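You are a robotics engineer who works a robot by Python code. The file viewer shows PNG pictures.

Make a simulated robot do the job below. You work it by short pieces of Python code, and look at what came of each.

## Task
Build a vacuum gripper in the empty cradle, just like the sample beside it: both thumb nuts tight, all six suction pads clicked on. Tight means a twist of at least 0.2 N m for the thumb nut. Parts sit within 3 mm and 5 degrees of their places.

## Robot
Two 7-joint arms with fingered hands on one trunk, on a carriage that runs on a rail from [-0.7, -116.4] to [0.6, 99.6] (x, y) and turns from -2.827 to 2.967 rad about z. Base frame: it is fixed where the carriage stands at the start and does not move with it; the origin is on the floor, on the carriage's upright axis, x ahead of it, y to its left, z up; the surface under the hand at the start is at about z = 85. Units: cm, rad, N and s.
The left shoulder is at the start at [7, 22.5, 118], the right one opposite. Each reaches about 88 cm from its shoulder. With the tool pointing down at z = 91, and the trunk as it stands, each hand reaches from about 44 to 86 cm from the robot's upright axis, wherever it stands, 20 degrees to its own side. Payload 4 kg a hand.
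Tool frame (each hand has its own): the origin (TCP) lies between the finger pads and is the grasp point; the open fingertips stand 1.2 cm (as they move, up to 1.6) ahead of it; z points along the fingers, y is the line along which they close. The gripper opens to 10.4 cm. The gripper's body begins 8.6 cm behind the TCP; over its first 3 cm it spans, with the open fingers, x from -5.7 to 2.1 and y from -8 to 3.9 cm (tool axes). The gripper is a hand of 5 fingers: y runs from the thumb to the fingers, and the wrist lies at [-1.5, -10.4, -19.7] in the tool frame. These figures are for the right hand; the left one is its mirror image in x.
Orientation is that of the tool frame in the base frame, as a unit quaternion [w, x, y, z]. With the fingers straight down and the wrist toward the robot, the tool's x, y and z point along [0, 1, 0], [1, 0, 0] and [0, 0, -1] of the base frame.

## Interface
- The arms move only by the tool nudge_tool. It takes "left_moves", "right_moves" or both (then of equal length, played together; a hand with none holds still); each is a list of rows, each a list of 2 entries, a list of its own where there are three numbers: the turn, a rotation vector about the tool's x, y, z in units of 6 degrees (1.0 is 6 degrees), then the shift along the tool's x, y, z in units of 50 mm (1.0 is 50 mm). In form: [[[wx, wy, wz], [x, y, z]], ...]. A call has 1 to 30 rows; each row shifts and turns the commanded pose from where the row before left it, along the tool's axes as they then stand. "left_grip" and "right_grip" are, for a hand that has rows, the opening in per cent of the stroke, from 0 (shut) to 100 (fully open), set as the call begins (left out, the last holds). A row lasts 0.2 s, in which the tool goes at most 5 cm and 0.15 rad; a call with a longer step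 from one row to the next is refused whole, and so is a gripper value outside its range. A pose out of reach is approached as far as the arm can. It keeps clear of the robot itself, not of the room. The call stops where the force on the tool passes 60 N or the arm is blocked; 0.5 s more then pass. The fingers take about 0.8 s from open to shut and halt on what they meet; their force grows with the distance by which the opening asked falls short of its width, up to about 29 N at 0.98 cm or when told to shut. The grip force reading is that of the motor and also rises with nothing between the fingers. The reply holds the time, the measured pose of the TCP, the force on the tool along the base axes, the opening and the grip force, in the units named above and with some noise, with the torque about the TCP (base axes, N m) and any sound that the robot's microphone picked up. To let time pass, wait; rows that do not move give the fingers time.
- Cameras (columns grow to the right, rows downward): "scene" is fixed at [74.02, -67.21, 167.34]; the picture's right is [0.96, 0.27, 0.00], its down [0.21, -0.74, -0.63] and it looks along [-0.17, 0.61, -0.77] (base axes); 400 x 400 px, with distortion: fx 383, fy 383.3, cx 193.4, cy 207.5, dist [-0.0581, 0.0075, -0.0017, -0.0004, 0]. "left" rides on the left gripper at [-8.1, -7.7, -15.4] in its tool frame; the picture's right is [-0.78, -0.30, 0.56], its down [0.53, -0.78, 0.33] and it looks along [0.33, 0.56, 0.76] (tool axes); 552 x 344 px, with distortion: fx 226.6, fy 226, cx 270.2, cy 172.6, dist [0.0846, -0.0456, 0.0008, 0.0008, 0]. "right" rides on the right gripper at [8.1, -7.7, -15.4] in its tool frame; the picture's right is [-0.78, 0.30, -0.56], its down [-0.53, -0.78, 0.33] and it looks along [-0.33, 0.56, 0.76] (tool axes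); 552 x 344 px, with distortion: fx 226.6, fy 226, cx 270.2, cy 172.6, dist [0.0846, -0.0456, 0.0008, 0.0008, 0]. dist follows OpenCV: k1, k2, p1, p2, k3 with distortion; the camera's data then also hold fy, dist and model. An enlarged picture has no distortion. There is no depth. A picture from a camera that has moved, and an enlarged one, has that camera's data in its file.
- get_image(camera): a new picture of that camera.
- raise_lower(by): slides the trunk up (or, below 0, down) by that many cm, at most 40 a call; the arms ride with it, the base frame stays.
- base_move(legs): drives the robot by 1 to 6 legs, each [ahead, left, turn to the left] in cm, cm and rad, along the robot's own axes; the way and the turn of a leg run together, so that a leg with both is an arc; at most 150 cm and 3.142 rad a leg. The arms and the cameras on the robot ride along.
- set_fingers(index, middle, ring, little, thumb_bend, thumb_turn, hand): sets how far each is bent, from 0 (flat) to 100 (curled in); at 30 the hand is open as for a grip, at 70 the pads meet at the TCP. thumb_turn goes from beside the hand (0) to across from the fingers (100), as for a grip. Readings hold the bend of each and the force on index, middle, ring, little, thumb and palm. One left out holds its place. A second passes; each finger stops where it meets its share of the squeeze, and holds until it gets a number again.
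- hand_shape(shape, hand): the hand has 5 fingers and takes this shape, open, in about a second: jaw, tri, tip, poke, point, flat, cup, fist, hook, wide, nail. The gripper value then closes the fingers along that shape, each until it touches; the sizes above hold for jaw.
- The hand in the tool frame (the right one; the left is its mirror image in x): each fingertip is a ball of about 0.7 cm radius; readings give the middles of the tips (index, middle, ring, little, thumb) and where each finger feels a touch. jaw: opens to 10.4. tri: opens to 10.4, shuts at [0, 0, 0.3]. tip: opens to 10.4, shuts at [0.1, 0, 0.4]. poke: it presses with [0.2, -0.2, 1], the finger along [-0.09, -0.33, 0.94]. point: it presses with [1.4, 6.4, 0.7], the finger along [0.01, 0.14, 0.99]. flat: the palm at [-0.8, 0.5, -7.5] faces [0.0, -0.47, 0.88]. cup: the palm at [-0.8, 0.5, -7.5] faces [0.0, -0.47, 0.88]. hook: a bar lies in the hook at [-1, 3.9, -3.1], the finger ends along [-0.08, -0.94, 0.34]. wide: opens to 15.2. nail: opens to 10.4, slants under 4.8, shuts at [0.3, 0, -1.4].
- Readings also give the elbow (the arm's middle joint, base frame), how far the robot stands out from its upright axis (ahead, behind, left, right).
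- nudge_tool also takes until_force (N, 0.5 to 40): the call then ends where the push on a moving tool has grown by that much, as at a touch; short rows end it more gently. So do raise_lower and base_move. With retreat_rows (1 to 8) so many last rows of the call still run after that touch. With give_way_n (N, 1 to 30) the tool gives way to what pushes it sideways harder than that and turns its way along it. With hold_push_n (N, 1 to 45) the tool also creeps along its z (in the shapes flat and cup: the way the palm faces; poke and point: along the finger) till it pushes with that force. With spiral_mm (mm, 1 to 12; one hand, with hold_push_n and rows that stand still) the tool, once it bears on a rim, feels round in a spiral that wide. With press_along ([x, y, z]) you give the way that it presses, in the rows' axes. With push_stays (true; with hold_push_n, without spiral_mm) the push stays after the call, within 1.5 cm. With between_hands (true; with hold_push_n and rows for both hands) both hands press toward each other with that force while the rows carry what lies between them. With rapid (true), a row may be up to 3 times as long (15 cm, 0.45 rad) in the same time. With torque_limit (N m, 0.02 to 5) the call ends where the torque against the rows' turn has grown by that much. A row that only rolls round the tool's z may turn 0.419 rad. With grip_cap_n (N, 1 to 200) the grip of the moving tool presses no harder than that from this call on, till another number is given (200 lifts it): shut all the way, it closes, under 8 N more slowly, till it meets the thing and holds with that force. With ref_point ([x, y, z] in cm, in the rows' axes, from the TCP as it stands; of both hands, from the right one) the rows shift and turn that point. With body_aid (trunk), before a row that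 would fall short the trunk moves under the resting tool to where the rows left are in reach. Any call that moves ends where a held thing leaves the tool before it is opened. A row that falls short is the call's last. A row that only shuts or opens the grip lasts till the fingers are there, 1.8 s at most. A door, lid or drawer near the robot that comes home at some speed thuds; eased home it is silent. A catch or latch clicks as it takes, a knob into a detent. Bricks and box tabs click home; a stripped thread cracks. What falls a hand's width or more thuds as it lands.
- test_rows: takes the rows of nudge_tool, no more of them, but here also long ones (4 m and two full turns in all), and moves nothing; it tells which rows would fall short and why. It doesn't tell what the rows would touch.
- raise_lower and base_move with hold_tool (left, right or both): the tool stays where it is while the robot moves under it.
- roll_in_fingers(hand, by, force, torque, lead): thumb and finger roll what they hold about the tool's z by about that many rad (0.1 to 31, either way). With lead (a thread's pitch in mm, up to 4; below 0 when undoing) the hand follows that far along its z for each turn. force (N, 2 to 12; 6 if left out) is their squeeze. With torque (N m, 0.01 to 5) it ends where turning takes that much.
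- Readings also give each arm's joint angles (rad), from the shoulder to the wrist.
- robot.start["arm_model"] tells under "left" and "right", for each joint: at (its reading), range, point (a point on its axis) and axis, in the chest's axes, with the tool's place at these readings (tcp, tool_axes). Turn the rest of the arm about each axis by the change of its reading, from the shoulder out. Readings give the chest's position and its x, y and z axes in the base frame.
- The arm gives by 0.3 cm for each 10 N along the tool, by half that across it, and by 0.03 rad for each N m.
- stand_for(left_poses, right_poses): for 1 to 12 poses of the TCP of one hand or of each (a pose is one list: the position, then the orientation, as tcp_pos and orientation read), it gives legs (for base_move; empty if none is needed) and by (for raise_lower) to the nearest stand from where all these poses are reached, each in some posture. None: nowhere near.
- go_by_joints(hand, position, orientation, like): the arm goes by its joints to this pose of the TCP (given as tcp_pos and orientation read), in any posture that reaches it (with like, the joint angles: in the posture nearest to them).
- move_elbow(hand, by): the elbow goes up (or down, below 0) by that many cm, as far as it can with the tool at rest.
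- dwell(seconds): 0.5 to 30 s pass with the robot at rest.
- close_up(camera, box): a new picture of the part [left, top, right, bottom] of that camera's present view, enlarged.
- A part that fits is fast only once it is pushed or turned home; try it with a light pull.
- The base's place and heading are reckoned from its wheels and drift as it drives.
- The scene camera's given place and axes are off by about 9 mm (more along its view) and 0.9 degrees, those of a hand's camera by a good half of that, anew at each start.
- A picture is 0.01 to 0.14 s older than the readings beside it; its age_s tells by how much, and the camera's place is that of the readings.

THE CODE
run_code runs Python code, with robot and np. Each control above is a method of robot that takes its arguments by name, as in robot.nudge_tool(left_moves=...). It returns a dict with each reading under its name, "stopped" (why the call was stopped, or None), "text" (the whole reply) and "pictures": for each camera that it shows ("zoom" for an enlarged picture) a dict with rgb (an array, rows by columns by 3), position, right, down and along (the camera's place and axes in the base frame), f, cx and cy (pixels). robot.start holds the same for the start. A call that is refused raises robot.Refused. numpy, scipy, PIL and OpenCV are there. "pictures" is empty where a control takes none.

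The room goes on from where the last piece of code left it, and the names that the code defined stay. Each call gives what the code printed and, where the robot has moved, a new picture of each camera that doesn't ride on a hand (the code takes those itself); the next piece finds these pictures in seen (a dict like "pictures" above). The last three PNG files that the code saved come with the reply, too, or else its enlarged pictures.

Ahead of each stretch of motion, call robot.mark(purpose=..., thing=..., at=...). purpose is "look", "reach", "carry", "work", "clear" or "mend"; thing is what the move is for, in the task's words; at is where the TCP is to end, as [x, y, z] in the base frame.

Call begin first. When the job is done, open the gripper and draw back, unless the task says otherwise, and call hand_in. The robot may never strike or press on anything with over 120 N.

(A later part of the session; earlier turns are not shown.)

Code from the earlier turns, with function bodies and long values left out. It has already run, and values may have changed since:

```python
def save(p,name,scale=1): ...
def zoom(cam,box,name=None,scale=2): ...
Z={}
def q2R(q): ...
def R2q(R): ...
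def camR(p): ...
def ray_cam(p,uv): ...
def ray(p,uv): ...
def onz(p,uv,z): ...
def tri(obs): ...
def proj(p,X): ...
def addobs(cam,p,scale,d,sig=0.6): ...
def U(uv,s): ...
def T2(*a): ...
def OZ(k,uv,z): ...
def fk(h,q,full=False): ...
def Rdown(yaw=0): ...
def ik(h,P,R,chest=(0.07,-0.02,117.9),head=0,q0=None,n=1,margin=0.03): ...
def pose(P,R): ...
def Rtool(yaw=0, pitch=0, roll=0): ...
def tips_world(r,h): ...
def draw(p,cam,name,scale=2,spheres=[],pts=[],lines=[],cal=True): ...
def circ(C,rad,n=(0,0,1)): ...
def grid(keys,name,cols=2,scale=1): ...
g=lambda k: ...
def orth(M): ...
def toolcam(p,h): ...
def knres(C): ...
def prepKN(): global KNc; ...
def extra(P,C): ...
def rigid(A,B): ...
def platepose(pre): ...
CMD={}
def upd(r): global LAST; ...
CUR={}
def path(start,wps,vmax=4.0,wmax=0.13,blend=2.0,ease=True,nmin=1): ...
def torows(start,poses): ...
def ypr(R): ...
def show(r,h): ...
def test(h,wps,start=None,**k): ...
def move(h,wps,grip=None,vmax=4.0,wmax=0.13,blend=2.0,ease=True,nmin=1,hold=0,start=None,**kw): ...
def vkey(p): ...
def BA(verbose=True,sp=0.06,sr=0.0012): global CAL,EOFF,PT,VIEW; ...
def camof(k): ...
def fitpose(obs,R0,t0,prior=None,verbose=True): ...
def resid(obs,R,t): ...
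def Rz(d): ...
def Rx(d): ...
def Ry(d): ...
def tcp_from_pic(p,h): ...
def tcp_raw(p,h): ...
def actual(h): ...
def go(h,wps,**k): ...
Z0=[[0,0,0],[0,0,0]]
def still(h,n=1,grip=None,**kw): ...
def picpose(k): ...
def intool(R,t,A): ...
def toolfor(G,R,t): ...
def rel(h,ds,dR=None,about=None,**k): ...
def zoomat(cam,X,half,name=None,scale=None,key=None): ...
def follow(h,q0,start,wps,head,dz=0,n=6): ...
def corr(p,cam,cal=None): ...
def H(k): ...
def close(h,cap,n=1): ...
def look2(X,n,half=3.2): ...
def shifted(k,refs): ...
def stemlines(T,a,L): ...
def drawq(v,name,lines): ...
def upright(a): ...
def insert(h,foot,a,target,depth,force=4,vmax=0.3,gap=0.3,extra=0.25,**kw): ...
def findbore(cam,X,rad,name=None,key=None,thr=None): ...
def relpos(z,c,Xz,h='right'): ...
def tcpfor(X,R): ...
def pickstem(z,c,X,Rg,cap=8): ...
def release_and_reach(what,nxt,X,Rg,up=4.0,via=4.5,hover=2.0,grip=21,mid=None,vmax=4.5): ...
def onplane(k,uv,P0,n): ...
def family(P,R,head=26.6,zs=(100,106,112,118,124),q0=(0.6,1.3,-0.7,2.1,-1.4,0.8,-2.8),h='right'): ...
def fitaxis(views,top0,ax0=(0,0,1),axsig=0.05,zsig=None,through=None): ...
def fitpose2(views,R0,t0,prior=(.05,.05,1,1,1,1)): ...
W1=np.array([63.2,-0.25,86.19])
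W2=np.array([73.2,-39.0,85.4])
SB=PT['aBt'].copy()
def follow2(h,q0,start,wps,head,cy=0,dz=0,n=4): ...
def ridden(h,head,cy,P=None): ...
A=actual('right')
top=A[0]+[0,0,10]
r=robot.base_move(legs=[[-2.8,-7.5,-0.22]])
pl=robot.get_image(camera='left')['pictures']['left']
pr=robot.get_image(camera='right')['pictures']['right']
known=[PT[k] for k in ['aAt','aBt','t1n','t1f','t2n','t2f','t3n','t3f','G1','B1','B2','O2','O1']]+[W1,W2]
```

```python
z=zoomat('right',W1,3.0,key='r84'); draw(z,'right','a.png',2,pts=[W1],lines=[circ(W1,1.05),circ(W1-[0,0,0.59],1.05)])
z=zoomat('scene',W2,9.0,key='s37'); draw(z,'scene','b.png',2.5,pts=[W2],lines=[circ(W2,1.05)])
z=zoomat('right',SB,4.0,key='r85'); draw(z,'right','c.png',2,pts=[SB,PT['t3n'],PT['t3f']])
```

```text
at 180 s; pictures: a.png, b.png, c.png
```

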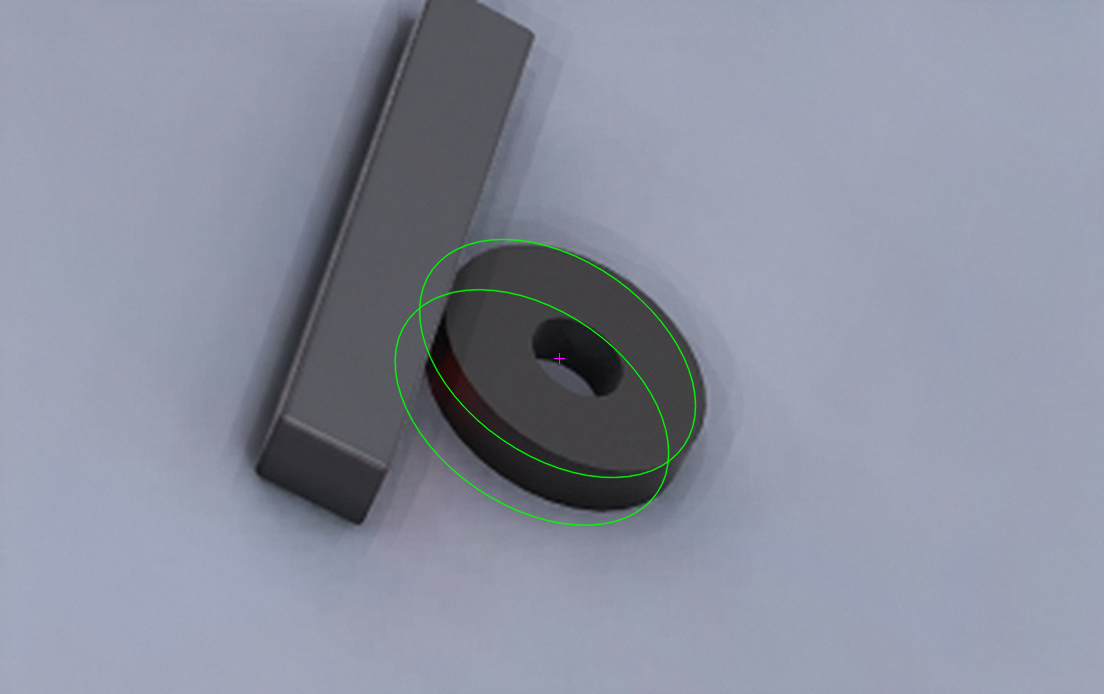

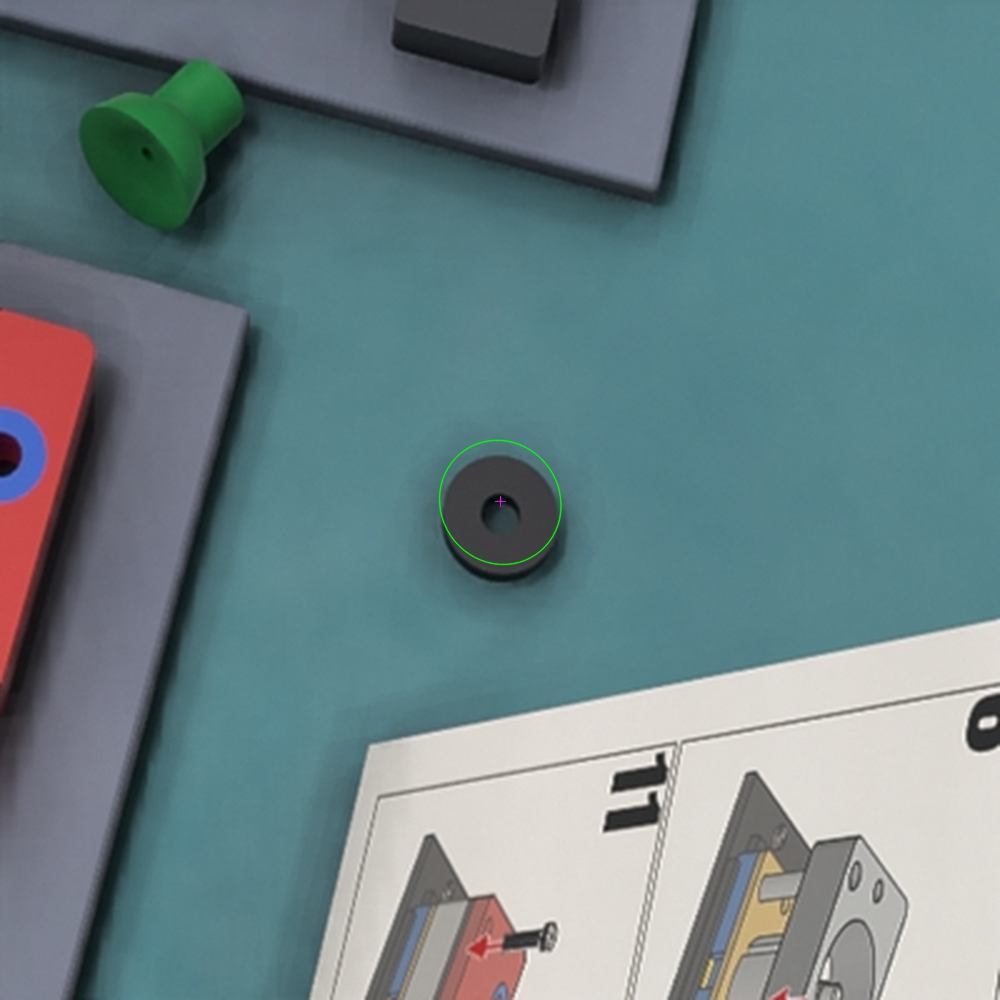

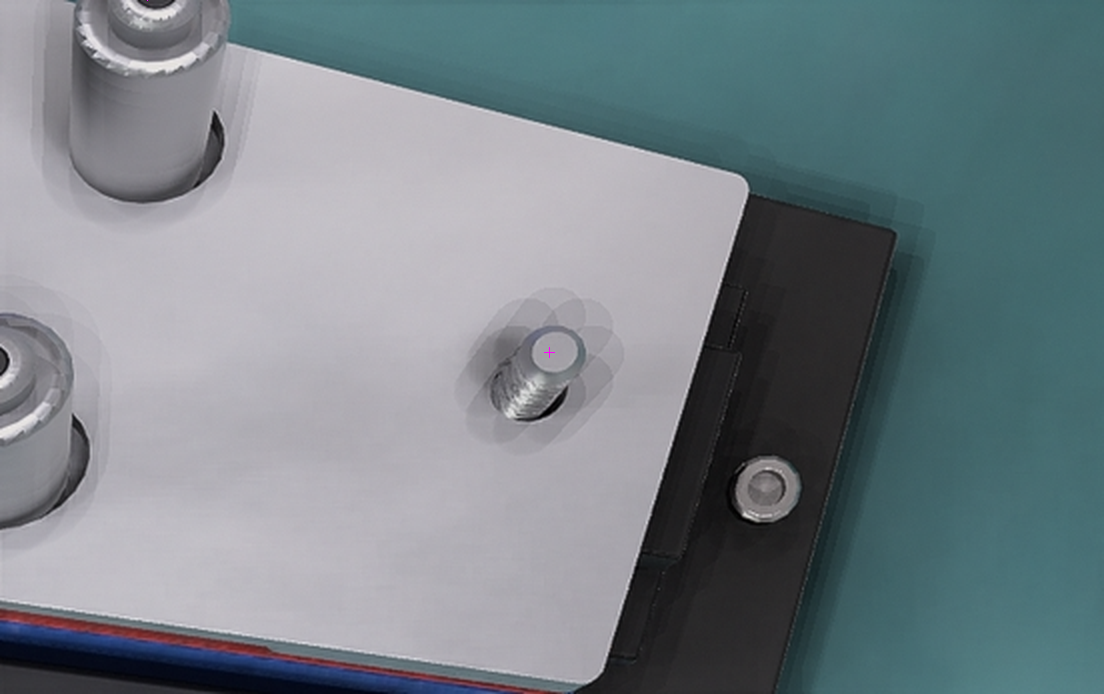

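```python
W1=OZ('r84',(577,358),86.1); W2=OZ('s37',(501,515),85.4); print(W1,W2)
print('top a',T2(('r83',(913,63)),('l83',(90,314))))
print('top b',T2(('r83',(1033,237)),('l83',(168,236))))
c1=OZ('s37',(369,744),85.1); c2=OZ('s37',(1000,618),85.1); print(c1,c2, OZ('s36',(808,885),85.1))
print('mat corner',OZ('s37',(247,312),85.6),'our mat',OZ('s37',(657,192),85.6))
print('G2',OZ('s37',(147,153),86.0))
print('stud B',OZ('r85',(553,352),90.47),SB)
```

```text
[63.373 -0.381 86.1  ] [ 73.27  -39.219  85.4  ]
top a (array([ 86.643, -43.188, 111.283]), [0.0, 0.0])
top b (array([ 87.452, -86.84 , 111.174]), [0.18, 0.18])
[ 71.932 -43.381  85.1  ] [ 81.861 -38.552  85.1  ] [ 93.152 -33.16   85.1  ]
mat corner [ 68.181 -37.04   85.6  ] our mat [ 74.766 -32.993  85.6  ]
G2 [ 65.758 -34.871  86.   ]
stud B [40.53   1.172 90.47 ] [40.519  1.204 90.47 ]
at 180 s; pictures: none, as the robot has not moved
```

```python
def go2(wl,wr,gl=None,gr=None,vmax=4.0,wmax=0.13,blend=3.0,testonly=False,**kw):
    sl,sr=actual('left'),actual('right')
    n=max(len(path(sl,wl,vmax,wmax,blend)),len(path(sr,wr,vmax,wmax,blend)))
    pl=path(sl,wl,vmax,wmax,blend,nmin=n); pr=path(sr,wr,vmax,wmax,blend,nmin=n)
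    a=dict(left_moves=torows(sl,pl),right_moves=torows(sr,pr))
    t=robot.test_rows(**a)['text']
    if testonly or not t.startswith('every'): print(t); return None
    if gl is not None: a['left_grip']=gl
    if gr is not None: a['right_grip']=gr
    r=robot.nudge_tool(**a,**kw); upd(r); CMD['left']=CMD['right']=None
    for h,p in [('left',pl),('right',pr)]:
        show(r,h); print('   rows',n,'err',(CUR[h][0]-p[-1][0]).round(2),'tips',r[h+'_fingertips'],'q',r[h+'_joint angles'],'elbow',r[h+'_elbow'])
    return r
RW1=Rtool(0); RW2=Rtool(-30)
wl=[(np.array([63.1,-0.4,89.0]),RW1)]
wr=[(np.array([55,-21,98.5]),Rtool(-22)),(np.array([72.5,-38.5,91.5]),RW2),(np.array([73.1,-39.4,88.3]),RW2)]
go2(wl,wr,testonly=True)
robot.mark(purpose="reach",thing="washers",at=[63.37,-0.38,85.5])
for h in ['left','right']:
    r=robot.hand_shape(shape='nail',hand=h); upd(r); print(h,r[h+'_fingertips'],r[h+'_width'])
r=go2(wl,wr,gl=29,gr=29)
z=zoomat('left',W1+[0,0,1.5],4.5,'a.png',key='l86'); z=zoomat('right',W2+[0,0,1.5],4.5,'b.png',key='r86')
z=zoomat('scene',W2+[0,0,3],12,'c.png',key='s38')
```

```text
every row is in reach
left fingertips at the last pose, as now bent (base frame): [[66.9, -1.3, 88.6], [66.9, 0.5, 88.6], [62.4, 2.1, 94.5], [62.2, 3.2, 95.2], [59.3, -0.4, 88.7]]
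right fingertips at the last pose, as now bent (base frame): [[78.2, -41.6, 87.8], [77.3, -43.1, 87.8], [76.5, -44.6, 88.2], [75.7, -45.9, 90.0], [68.3, -36.6, 88.0]]
left [[-0.09, 5.77, 0.21], [0.88, -0.28, -4.37], [2.54, -0.74, -5.51], [3.57, -0.91, -6.17], [-0.07, -5.93, 0.18]] 9.68
right [[0.08, 5.91, 0.14], [-0.79, -0.24, -4.13], [-2.46, -0.78, -5.26], [-3.72, -0.9, -5.74], [0.03, -5.86, 0.26]] 9.18
left t 187.0 stop None pos [63.09, -0.43, 88.92] ypr [ 0.  -0.1 -0.2] F [0.3, 1.3, 0.9] T [0.0, 0.01, 0.02] w 3.01 gf 0.0 ff [0.0, 0.1, 0.1, 0.0, 0.0, 0.0]
   rows 18 err [-0.01 -0.03 -0.08] tips [[-0.26, 2.18, -1.45], [0.87, -0.45, -4.66], [2.54, -0.74, -5.51], [3.57, -0.75, -6.22], [-0.21, -2.29, -1.46]] q [1.15, 0.101, -1.248, 1.34, 0.59, -1.311, 0.916] elbow [31.15, 24.69, 104.53]
right t 187.0 stop None pos [73.13, -39.39, 88.28] ypr [-30.   -0.1   0.2] F [0.1, -0.6, 0.1] T [-0.01, -0.01, -0.02] w 3.03 gf 0.0 ff [0.1, 0.0, 0.1, 0.1, 0.1, 0.1]
   rows 18 err [ 0.03  0.01 -0.02] tips [[0.23, 2.27, -1.4], [-0.94, -0.37, -4.74], [-2.49, -0.7, -5.5], [-3.63, -0.83, -6.2], [0.19, -2.26, -1.43]] q [1.763, 1.009, -2.171, 1.428, -2.11, 0.972, -1.658] elbow [37.96, -50.58, 120.65]
at 187 s; pictures: scene, a.png, b.png, c.png
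```

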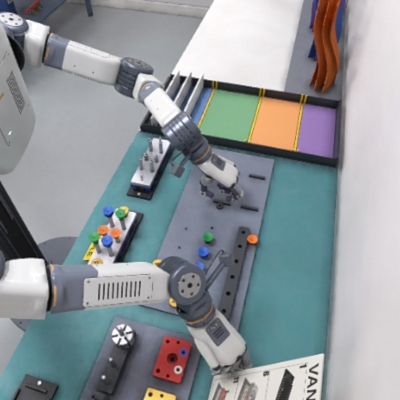

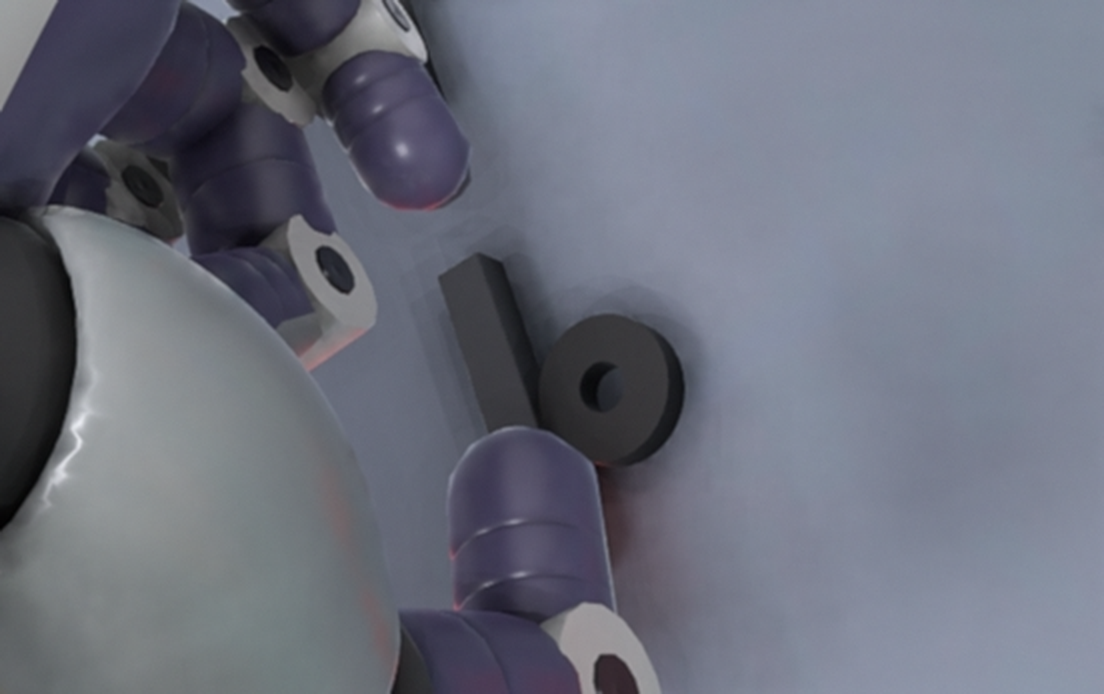

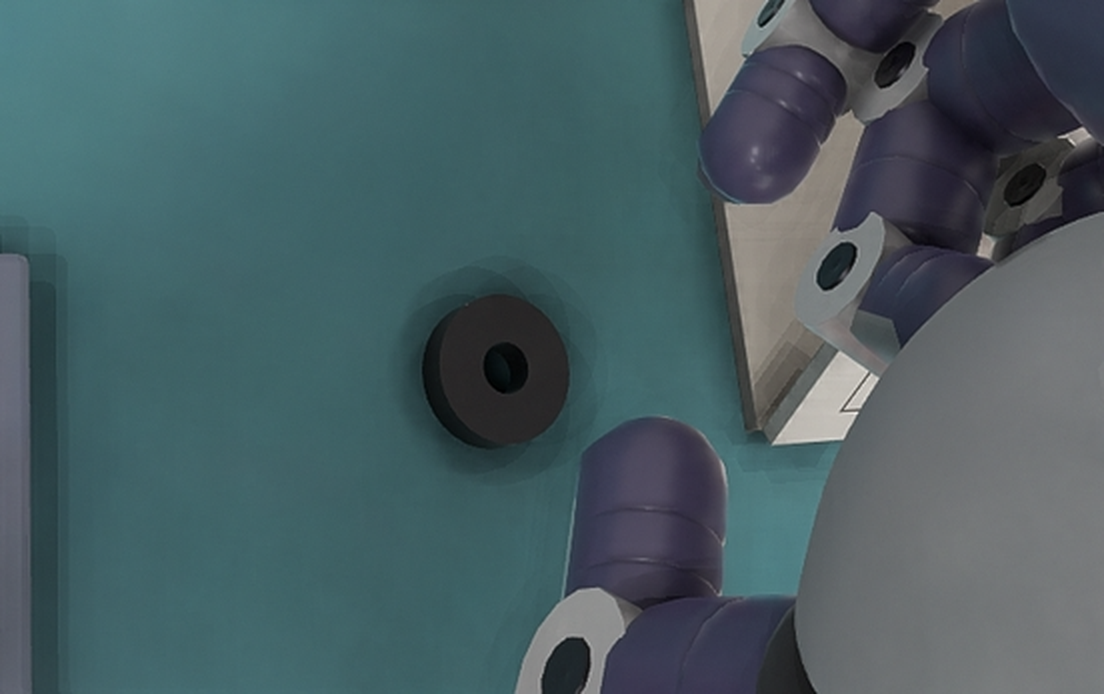

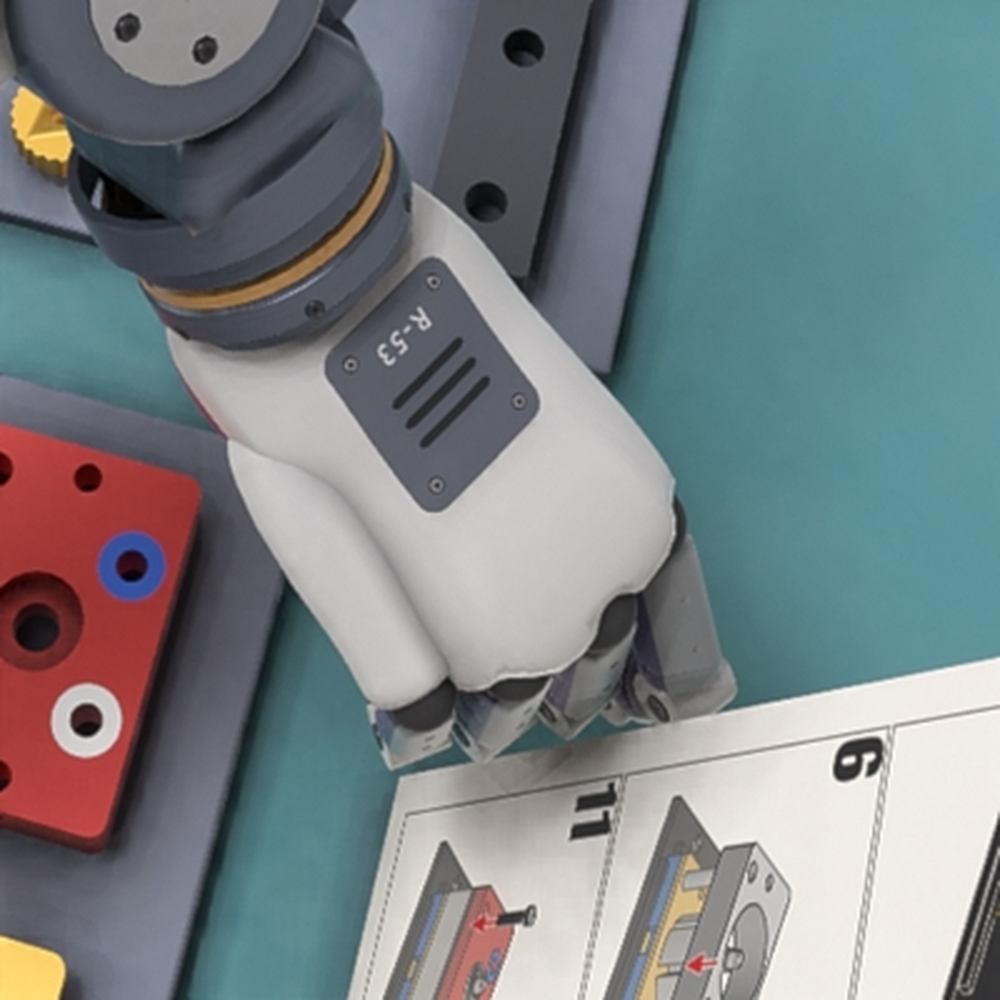

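```python
print('wall foot',OZ('r86',(745,430),84.9),OZ('r86',(684,0),84.9),'sheet corner',OZ('r86',(772,444),85.0))
print('W2',OZ('r86',(505,368),85.4),W2,'W1',OZ('l86',(603,387),86.1),W1)
for zz in [91.5,92.5,93.5]: print(zz,'index',OZ('s38',(737,690),zz),OZ('s38',(660,722),zz),'middle',OZ('s38',(568,738),zz),'ring',OZ('s38',(482,760),zz),'little',OZ('s38',(390,768),zz))
# sheet edge in the scene picture at y=-43.2
q=corr(Z['s38'],'scene')
for uv in [(398,775),(600,735),(737,710),(1000,660)]:
    o,d=ray(q,U(uv,2.5)); print(uv,o+d*(-43.25-o[1])/d[1])
print(picpose('r86')[0],picpose('l86')[0])
z=zoomat('right',W2+[1.5,-2,5],7,'a.png',key='r87')
```

```text
wall foot [ 72.329 -43.635  84.9  ] [ 79.278 -43.719  84.9  ] sheet corner [ 72.082 -44.029  85.   ]
W2 [ 73.345 -39.316  85.4  ] [ 73.27  -39.219  85.4  ] W1 [63.288 -0.147 86.1  ] [63.373 -0.381 86.1  ]
91.5 index [ 78.735 -41.475  91.5  ] [ 77.248 -42.569  91.5  ] middle [ 75.402 -43.414  91.5  ] ring [ 73.717 -44.34   91.5  ] little [ 71.856 -45.018  91.5  ]
92.5 index [ 78.671 -41.796  92.5  ] [ 77.204 -42.876  92.5  ] middle [ 75.383 -43.71   92.5  ] ring [ 73.72  -44.623  92.5  ] little [ 71.884 -45.292  92.5  ]
93.5 index [ 78.607 -42.118  93.5  ] [ 77.159 -43.182  93.5  ] middle [ 75.363 -44.005  93.5  ] ring [ 73.723 -44.906  93.5  ] little [ 71.912 -45.566  93.5  ]
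(398, 775) [ 71.88  -43.25   84.682]
(600, 735) [ 76.046 -43.25   91.76 ]
(737, 710) [ 78.525 -43.25   95.817]
(1000, 660) [ 82.629 -43.25  102.665]
[ 73.099 -39.609  88.415] [63.128 -0.513 88.911]
at 187 s; pictures: a.png
```

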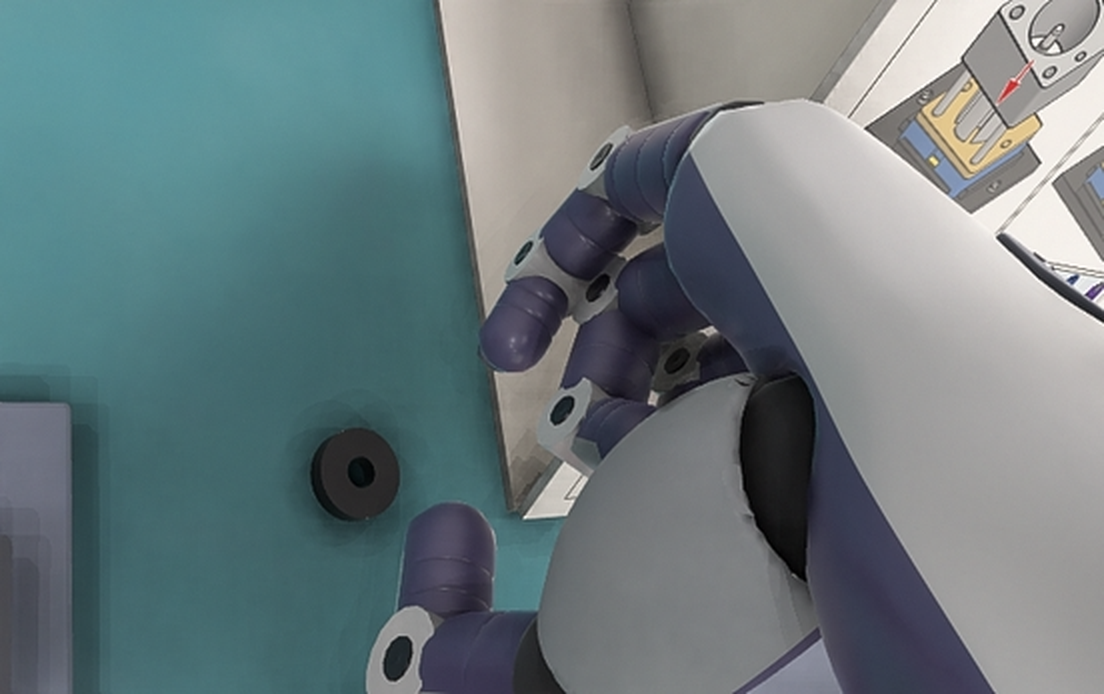

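```python
for h,k,nm in [('left','l86','a.png'),('right','r86','b.png')]:
    P,R=picpose(k); tp=P+np.array(LAST[h+'_fingertips'])@R.T
    X=OZ(k,(603,387),86.1) if h=='left' else OZ(k,(505,368),85.4)
    draw(Z[k],h,nm,2,spheres=[(tp[0],0.7),(tp[4],0.72)],pts=[tp[0],tp[4],X],lines=[circ(X,1.0),circ(X-[0,0,0.5],1.0)])
```

```text
at 187 s; pictures: a.png, b.png
```

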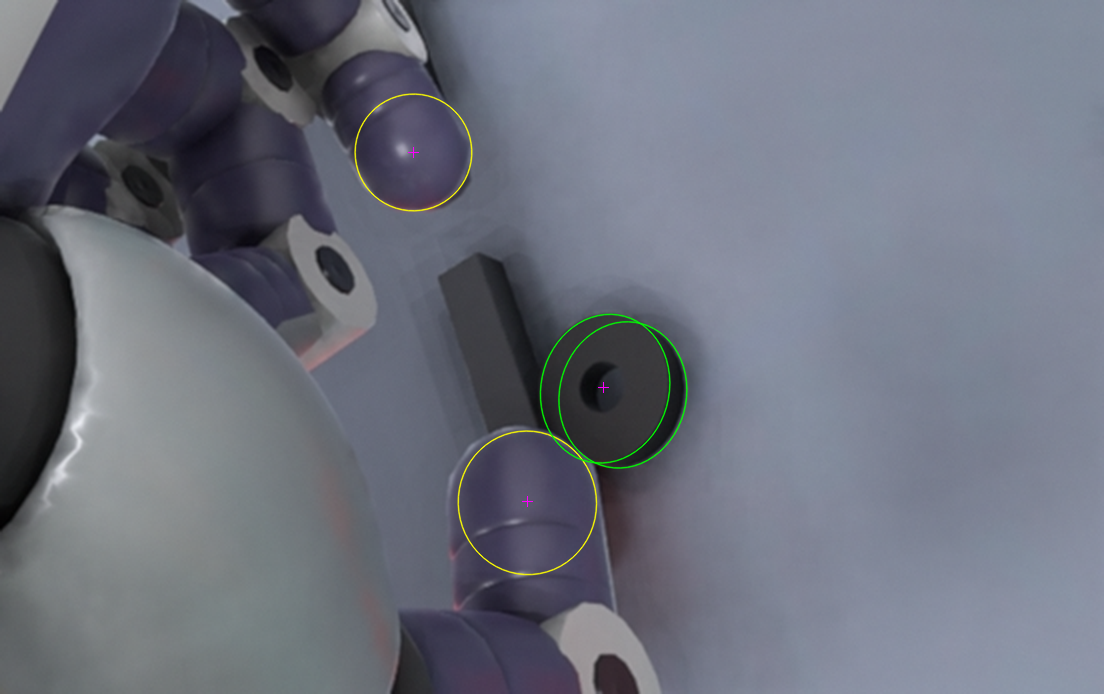

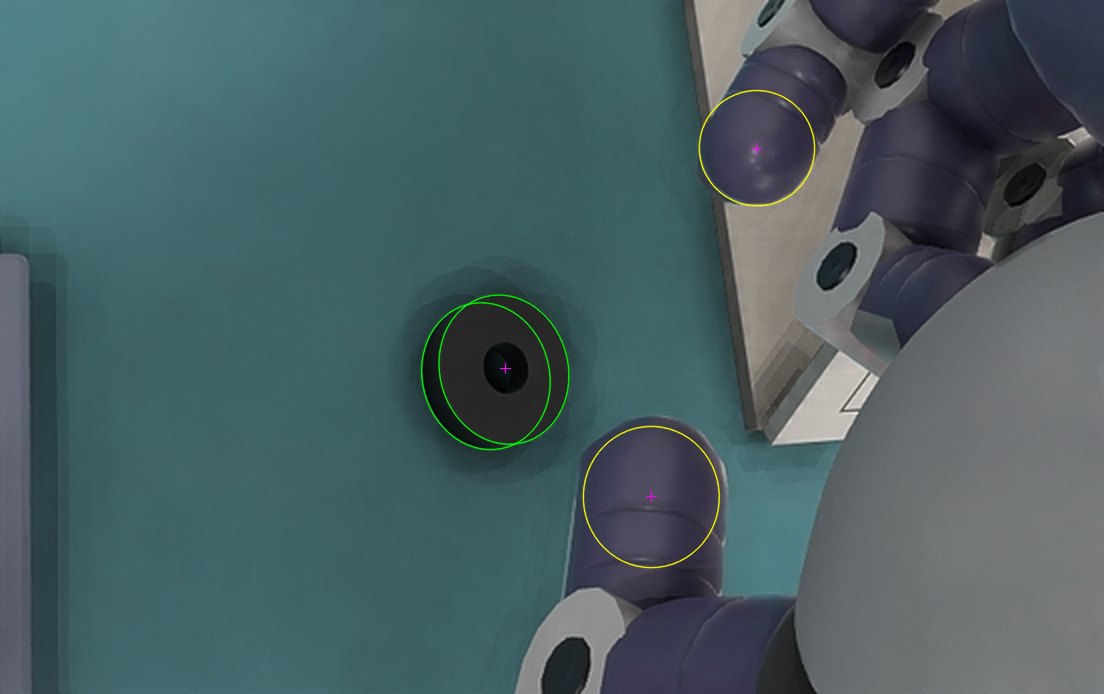

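```python
print(T2(('l86',(603,387)),('r84',(577,358))),T2(('r86',(505,368)),('s37',(501,515))))
NP={'left':np.array([-0.25,-0.05,-1.45]),'right':np.array([0.24,0.0,-1.42])}
X1=relpos(Z['l86'],U((603,387),2),86.1,'left'); X2=relpos(Z['r86'],U((505,368),2),85.4,'right'); print(X1,X2)
X1[1]-=0.12
RW2=Rtool(-10,0,-14); print(RW2.round(2))
def nailtcp(h,X,zc,R): return np.array([X[0],X[1],zc])-R@NP[h]
wl=[(nailtcp('left',X1,88.6,RW1),RW1),(nailtcp('left',X1,86.9,RW1),RW1)]
wr=[(nailtcp('right',X2,88.6,RW2),RW2),(nailtcp('right',X2,86.25,RW2),RW2)]
r=go2(wl,wr,vmax=1.2,wmax=0.1,blend=1.0,until_force=4)
z=zoomat('left',X1+[0,0,0.5],3.5,'a.png',key='l88'); z=zoomat('right',X2+[0,0,0.5],4.5,'b.png',key='r88')
z=zoomat('scene',W2+[1,-2,3],9,'c.png',key='s39')
```

```text
(array([63.124, -0.316, 86.4  ]), [0.05, 0.05]) (array([ 73.299, -39.252,  85.517]), [0.03, 0.03])
[63.278 -0.12  86.098] [ 73.343 -39.211  85.427]
[[ 0.17  0.98 -0.04]
 [ 0.96 -0.17 -0.24]
 [-0.24  0.   -0.97]]
left t 190.4 stop None pos [63.46, -0.15, 85.39] ypr [-0.1  0.   0.3] F [-0.2, 0.9, -0.2] T [0.03, 0.0, -0.02] w 3.01 gf 0.0 ff [0.0, 0.0, 0.1, 0.1, 0.0, 0.1]
   rows 9 err [ 0.13 -0.16 -0.06] tips [[-0.26, 2.18, -1.45], [0.87, -0.45, -4.66], [2.54, -0.74, -5.51], [3.57, -0.75, -6.22], [-0.21, -2.29, -1.46]] q [1.101, 0.096, -1.271, 1.29, 0.55, -1.243, 0.909] elbow [30.64, 24.42, 103.23]
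right t 190.4 stop None pos [73.27, -39.64, 84.88] ypr [ -9.8  -0.  -14.3] F [-0.3, 0.8, 1.2] T [-0.06, -0.06, -0.03] w 3.03 gf 0.0 ff [0.0, 0.0, 0.0, 0.9, 0.0, 0.1]
   rows 9 err [ 0.03  0.14 -0.05] tips [[0.23, 2.27, -1.4], [-0.94, -0.37, -4.74], [-2.55, -0.83, -5.57], [-3.74, -0.82, -6.06], [0.19, -2.26, -1.43]] q [1.658, 0.962, -2.147, 1.377, -2.206, 0.906, -1.995] elbow [39.04, -49.19, 118.61]
at 190 s; pictures: scene, a.png, b.png, c.png
```

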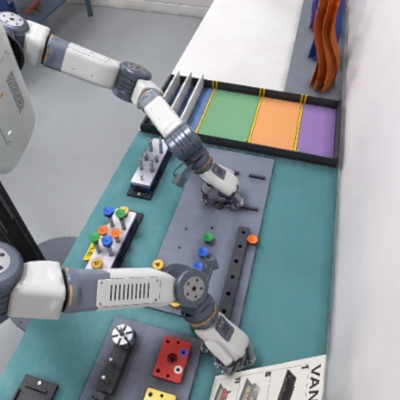

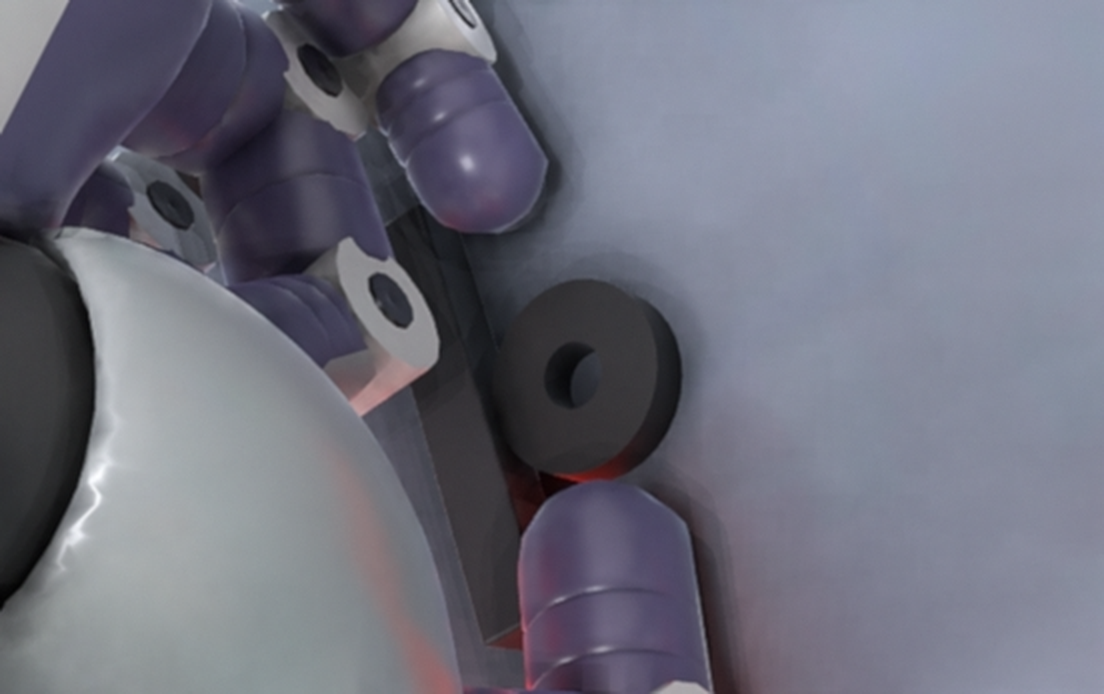

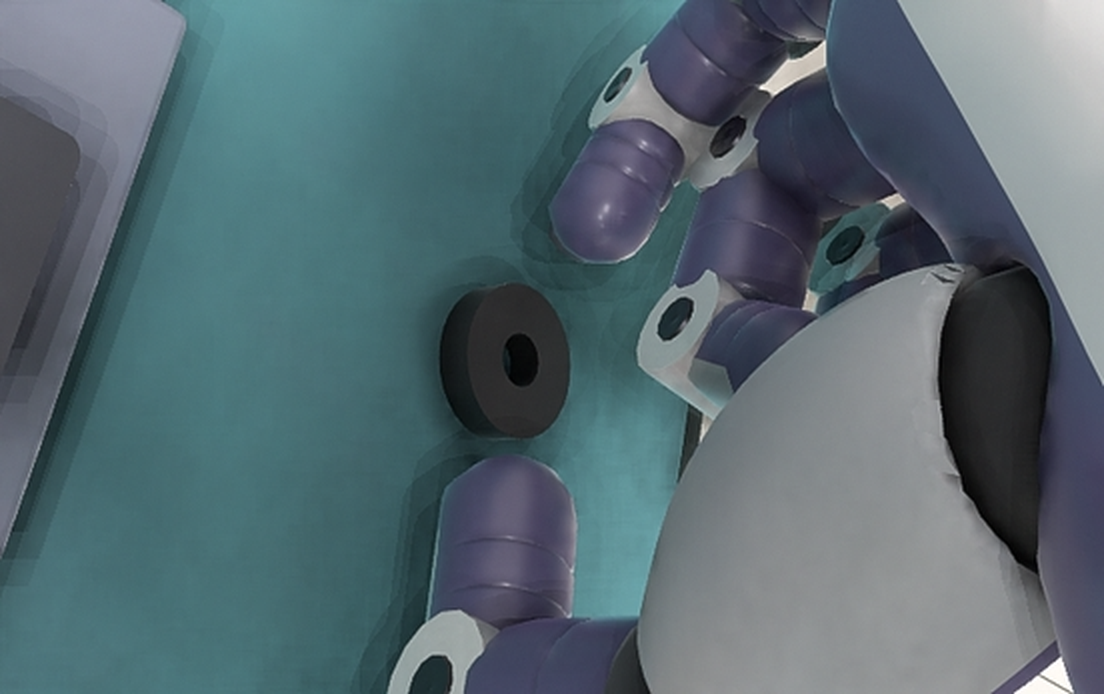

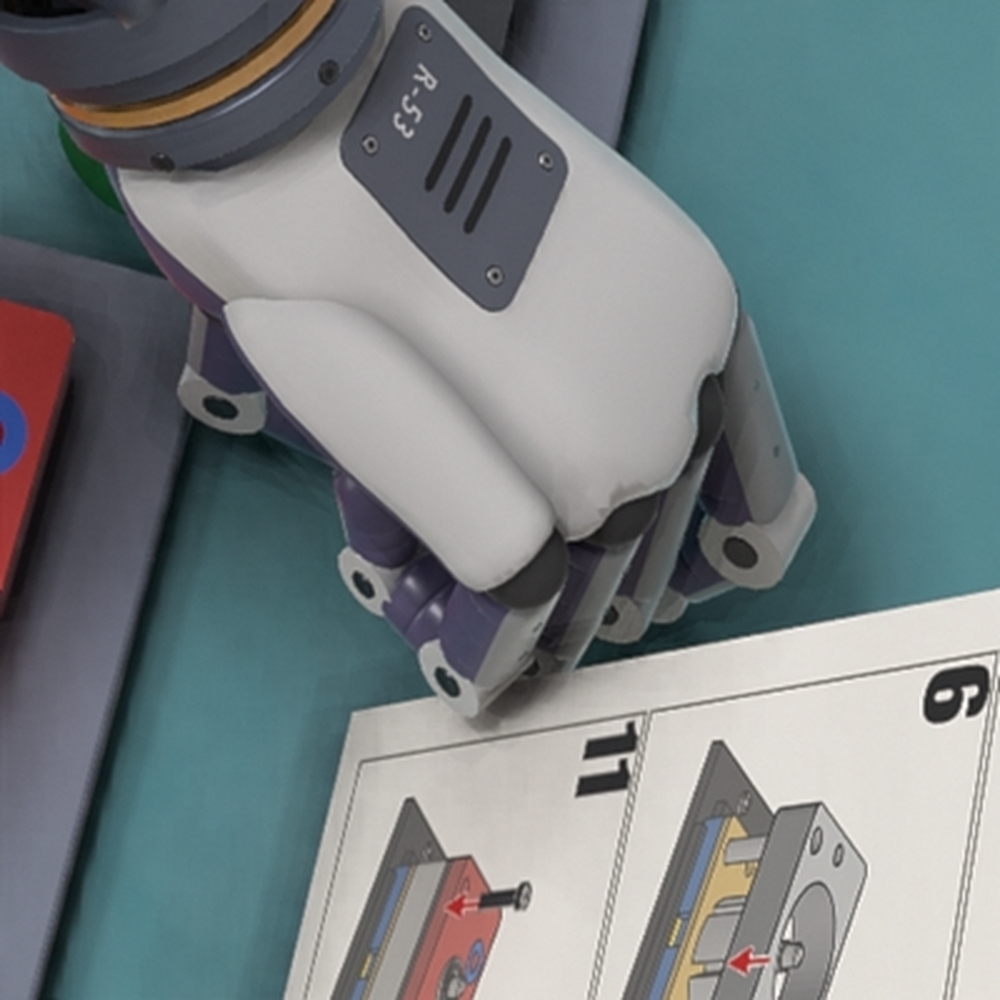

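```python
print(LAST.get('right_touch'))
print(T2(('l88',(570,375)),('l86',(603,387)),('r84',(577,358))),T2(('r88',(520,359)),('r86',(505,368)),('s37',(501,515))))
for h,k,uv,zs in [('left','l88',(570,375),[86.1,86.3]),('right','r88',(520,359),[85.4,85.55])]:
    P,R=picpose(k)
    for zz in zs:
        X=OZ(k,uv,zz); print(h,zz,X,'pinch',P+R@NP[h],'in tool',R.T@(X-P))
q=corr(Z['s39'],'scene'); n=np.array([0.87,0,-0.49]); p0=np.array([72.0,-44,85.0])
for uv in [(470,716),(352,712),(600,662),(1000,592)]:
    o,d=ray(q,U(uv,2.5)); print(uv,o+d*((p0-o)@n)/(d@n))
```

```text
[None, None, None, [-4.63, 2.32, -4.11], None]
(array([63.069, -0.3  , 86.48 ]), [0.06, 0.06, 0.07]) (array([ 73.306, -39.232,  85.386]), [0.07, 0.09, 0.04])
left 86.1 [63.258 -0.038 86.1  ] pinch [63.224 -0.269 86.944] in tool [-0.025 -0.017 -0.604]
left 86.3 [63.158 -0.142 86.3  ] pinch [63.224 -0.269 86.944] in tool [-0.127 -0.117 -0.805]
right 85.4 [ 73.278 -39.118  85.4  ] pinch [ 73.228 -39.075  86.072] in tool [ 0.371  0.056 -0.76 ]
right 85.55 [ 73.207 -38.966  85.55 ] pinch [ 73.228 -39.075  86.072] in tool [ 0.468 -0.04  -0.939]
(470, 716) [ 74.263 -43.967  89.018]
(352, 712) [ 72.262 -43.459  85.466]
(600, 662) [ 76.105 -43.514  92.288]
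(1000, 592) [ 81.194 -43.745 101.324]
at 190 s; pictures: none, as the robot has not moved
```

```python
X2=relpos(Z['r88'],U((520,359),2),85.42,'right'); A=actual('right'); zc=(A[0]+A[1]@NP['right'])[2]
RW2=Rtool(-21,0,-16)
r=go('right',[(nailtcp('right',X2+[0.03,0.12,0],zc,RW2),RW2)],vmax=1.0,wmax=0.1,until_force=4)
print(r.get('right_touch'))
if max(r['right_finger forces'])<0.5:
    r=robot.nudge_tool(left_moves=[Z0]*3,right_moves=[Z0]*3,hold_push_n=3); upd(r); show(r,'left'); show(r,'right'); print(r.get('left_touch'),r.get('right_touch'),r['left_fingertips'],r['right_fingertips'])
    z=zoomat('left',X1+[0,0,0.3],3.0,key='l89'); z=zoomat('right',X2+[0,0,0.3],3.0,key='r89')
    for h,k,nm in [('left','l89','a.png'),('right','r89','b.png')]: save(Z[k],nm,2)
```

```text
right t 191.4 stop None pos [73.25, -39.72, 84.8] ypr [-20.9   0.2 -15.7] F [-0.2, 0.2, -0.1] T [0.02, 0.03, 0.02] w 3.03 gf 0.1 ff [0.0, 0.0, 0.0, 0.0, 0.1, 0.1]
   rows 2 err [ 0.1  -0.1  -0.01] [0.32 0.13 0.08]
None
left t 192.3 stop None pos [63.3, -0.05, 85.05] ypr [-0.2 -0.1  0.4] F [0.8, 1.4, 0.6] T [0.01, 0.02, 0.0] w 3.06 gf 0.1 ff [0.5, 0.0, 0.1, 0.0, 0.2, 0.1]
right t 192.3 stop None pos [73.26, -39.61, 84.55] ypr [-20.8   0.3 -15.7] F [0.1, 0.0, 0.3] T [-0.01, -0.02, 0.01] w 3.04 gf 0.0 ff [0.2, 0.1, 0.0, 0.0, 0.0, 0.0]
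[[-0.62, 1.81, -0.66], None, None, None, None] None [[-0.26, 2.18, -1.45], [0.87, -0.45, -4.66], [2.54, -0.74, -5.51], [3.57, -0.75, -6.22], [-0.21, -2.29, -1.46]] [[0.23, 2.27, -1.4], [-0.94, -0.37, -4.74], [-2.55, -0.83, -5.57], [-3.62, -0.83, -6.24], [0.19, -2.26, -1.43]]
at 192 s; pictures: scene, a.png, b.png
```

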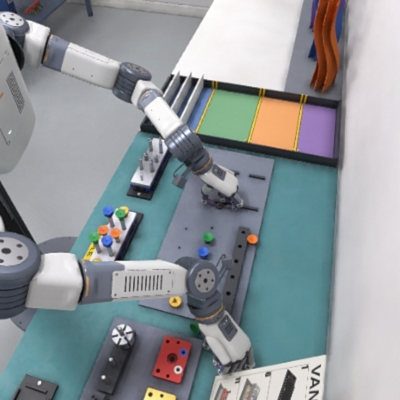

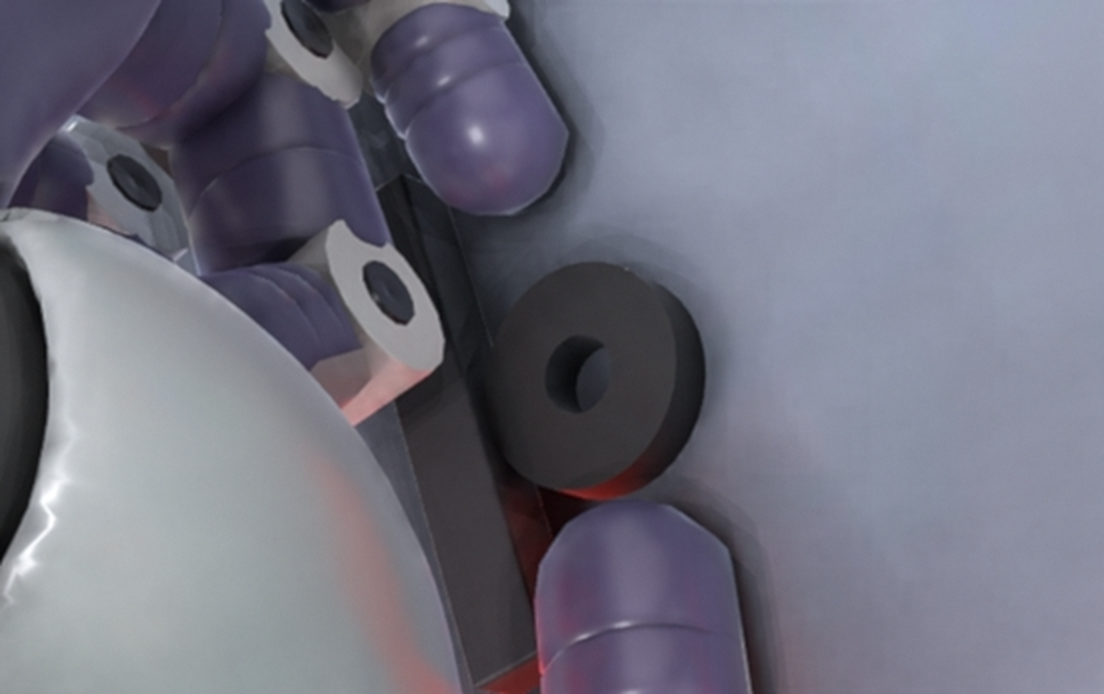

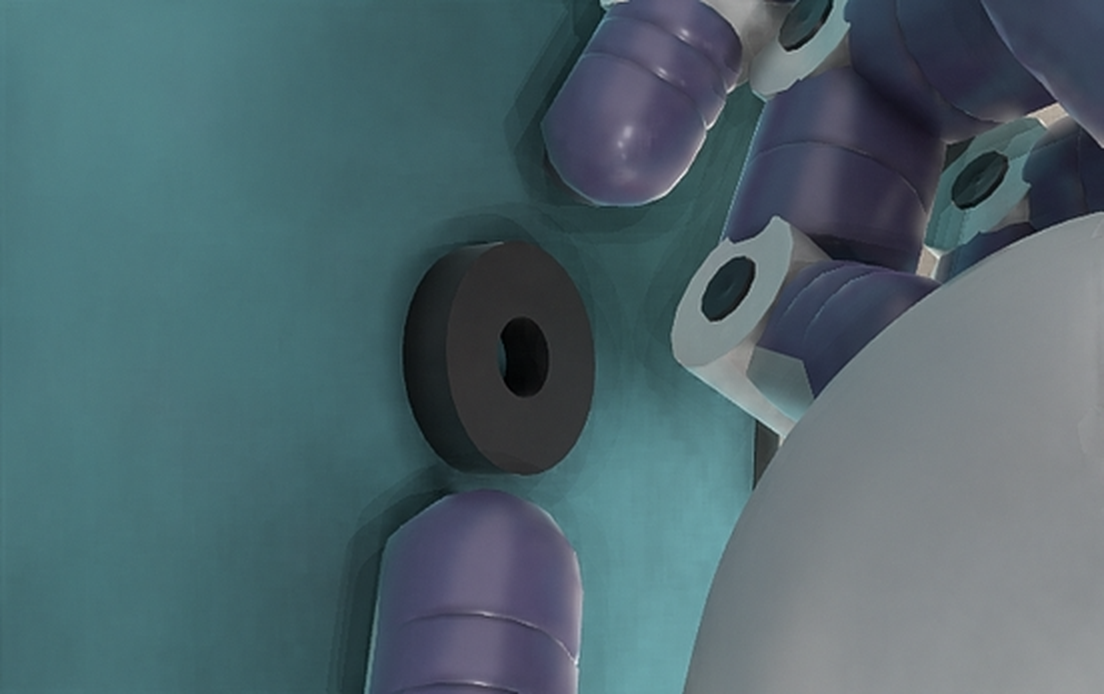

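```python
robot.mark(purpose="reach",thing="washers",at=[float(v) for v in CUR['left'][0]])
r=robot.nudge_tool(left_moves=[Z0]*3,right_moves=[Z0]*3,hold_push_n=3); upd(r); show(r,'left'); show(r,'right'); print(r.get('left_touch'),r.get('right_touch'))
r=robot.nudge_tool(left_moves=[Z0]*5,right_moves=[Z0]*5,left_grip=0,right_grip=0,grip_cap_n=5,hold_push_n=3); upd(r); show(r,'left'); show(r,'right'); print(r.get('left_touch'),r.get('right_touch'),r['left_fingertips'],r['right_fingertips'])
z=zoomat('left',X1+[0,0,0.3],3.0,'a.png',key='l90'); z=zoomat('right',X2+[0,0,0.3],3.0,'b.png',key='r90')
```

```text
left t 193.4 stop None pos [63.27, -0.08, 85.08] ypr [-0.2 -0.2  0.4] F [0.1, 0.4, 4.5] T [-0.04, -0.06, -0.03] w 3.0 gf 0.0 ff [3.4, 0.1, 0.0, 0.0, 0.0, 0.0]
right t 193.4 stop None pos [73.19, -39.8, 84.46] ypr [-20.8  -0.1 -15.7] F [1.0, 0.0, 4.7] T [0.06, -0.06, 0.0] w 2.91 gf 0.0 ff [4.4, 0.1, 0.1, 0.1, 0.0, 0.0]
[[-0.59, 1.73, -0.66], None, None, None, None] [[0.57, 1.73, -0.58], None, None, None, None]
left t 195.6 stop None pos [63.25, -0.03, 85.09] ypr [-0.2 -0.2  0.3] F [-0.5, -0.7, 2.9] T [-0.01, -0.04, -0.02] w 1.35 gf 4.9 ff [7.8, 0.1, 0.0, 0.0, 6.8, 0.1]
right t 195.6 stop None pos [73.15, -39.78, 84.49] ypr [-20.7   0.1 -15.7] F [-1.0, -0.9, 3.7] T [0.04, 0.02, 0.01] w 1.34 gf 5.1 ff [6.8, 0.0, 0.0, 0.0, 6.6, 0.0]
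[[-0.21, 0.91, -0.88], None, None, None, [-0.07, -1.0, -0.98]] [[0.29, 0.79, -0.88], None, None, None, [0.48, -1.12, -0.96]] [[-0.44, 1.3, -1.3], [0.92, -0.28, -5.67], [2.5, -0.66, -6.4], [3.59, -0.69, -6.86], [-0.28, -1.54, -1.51]] [[0.33, 1.35, -1.43], [-0.91, -0.24, -5.71], [-2.47, -0.53, -6.31], [-3.67, -0.52, -6.97], [0.29, -1.56, -1.53]]
at 196 s; pictures: scene, a.png, b.png
```

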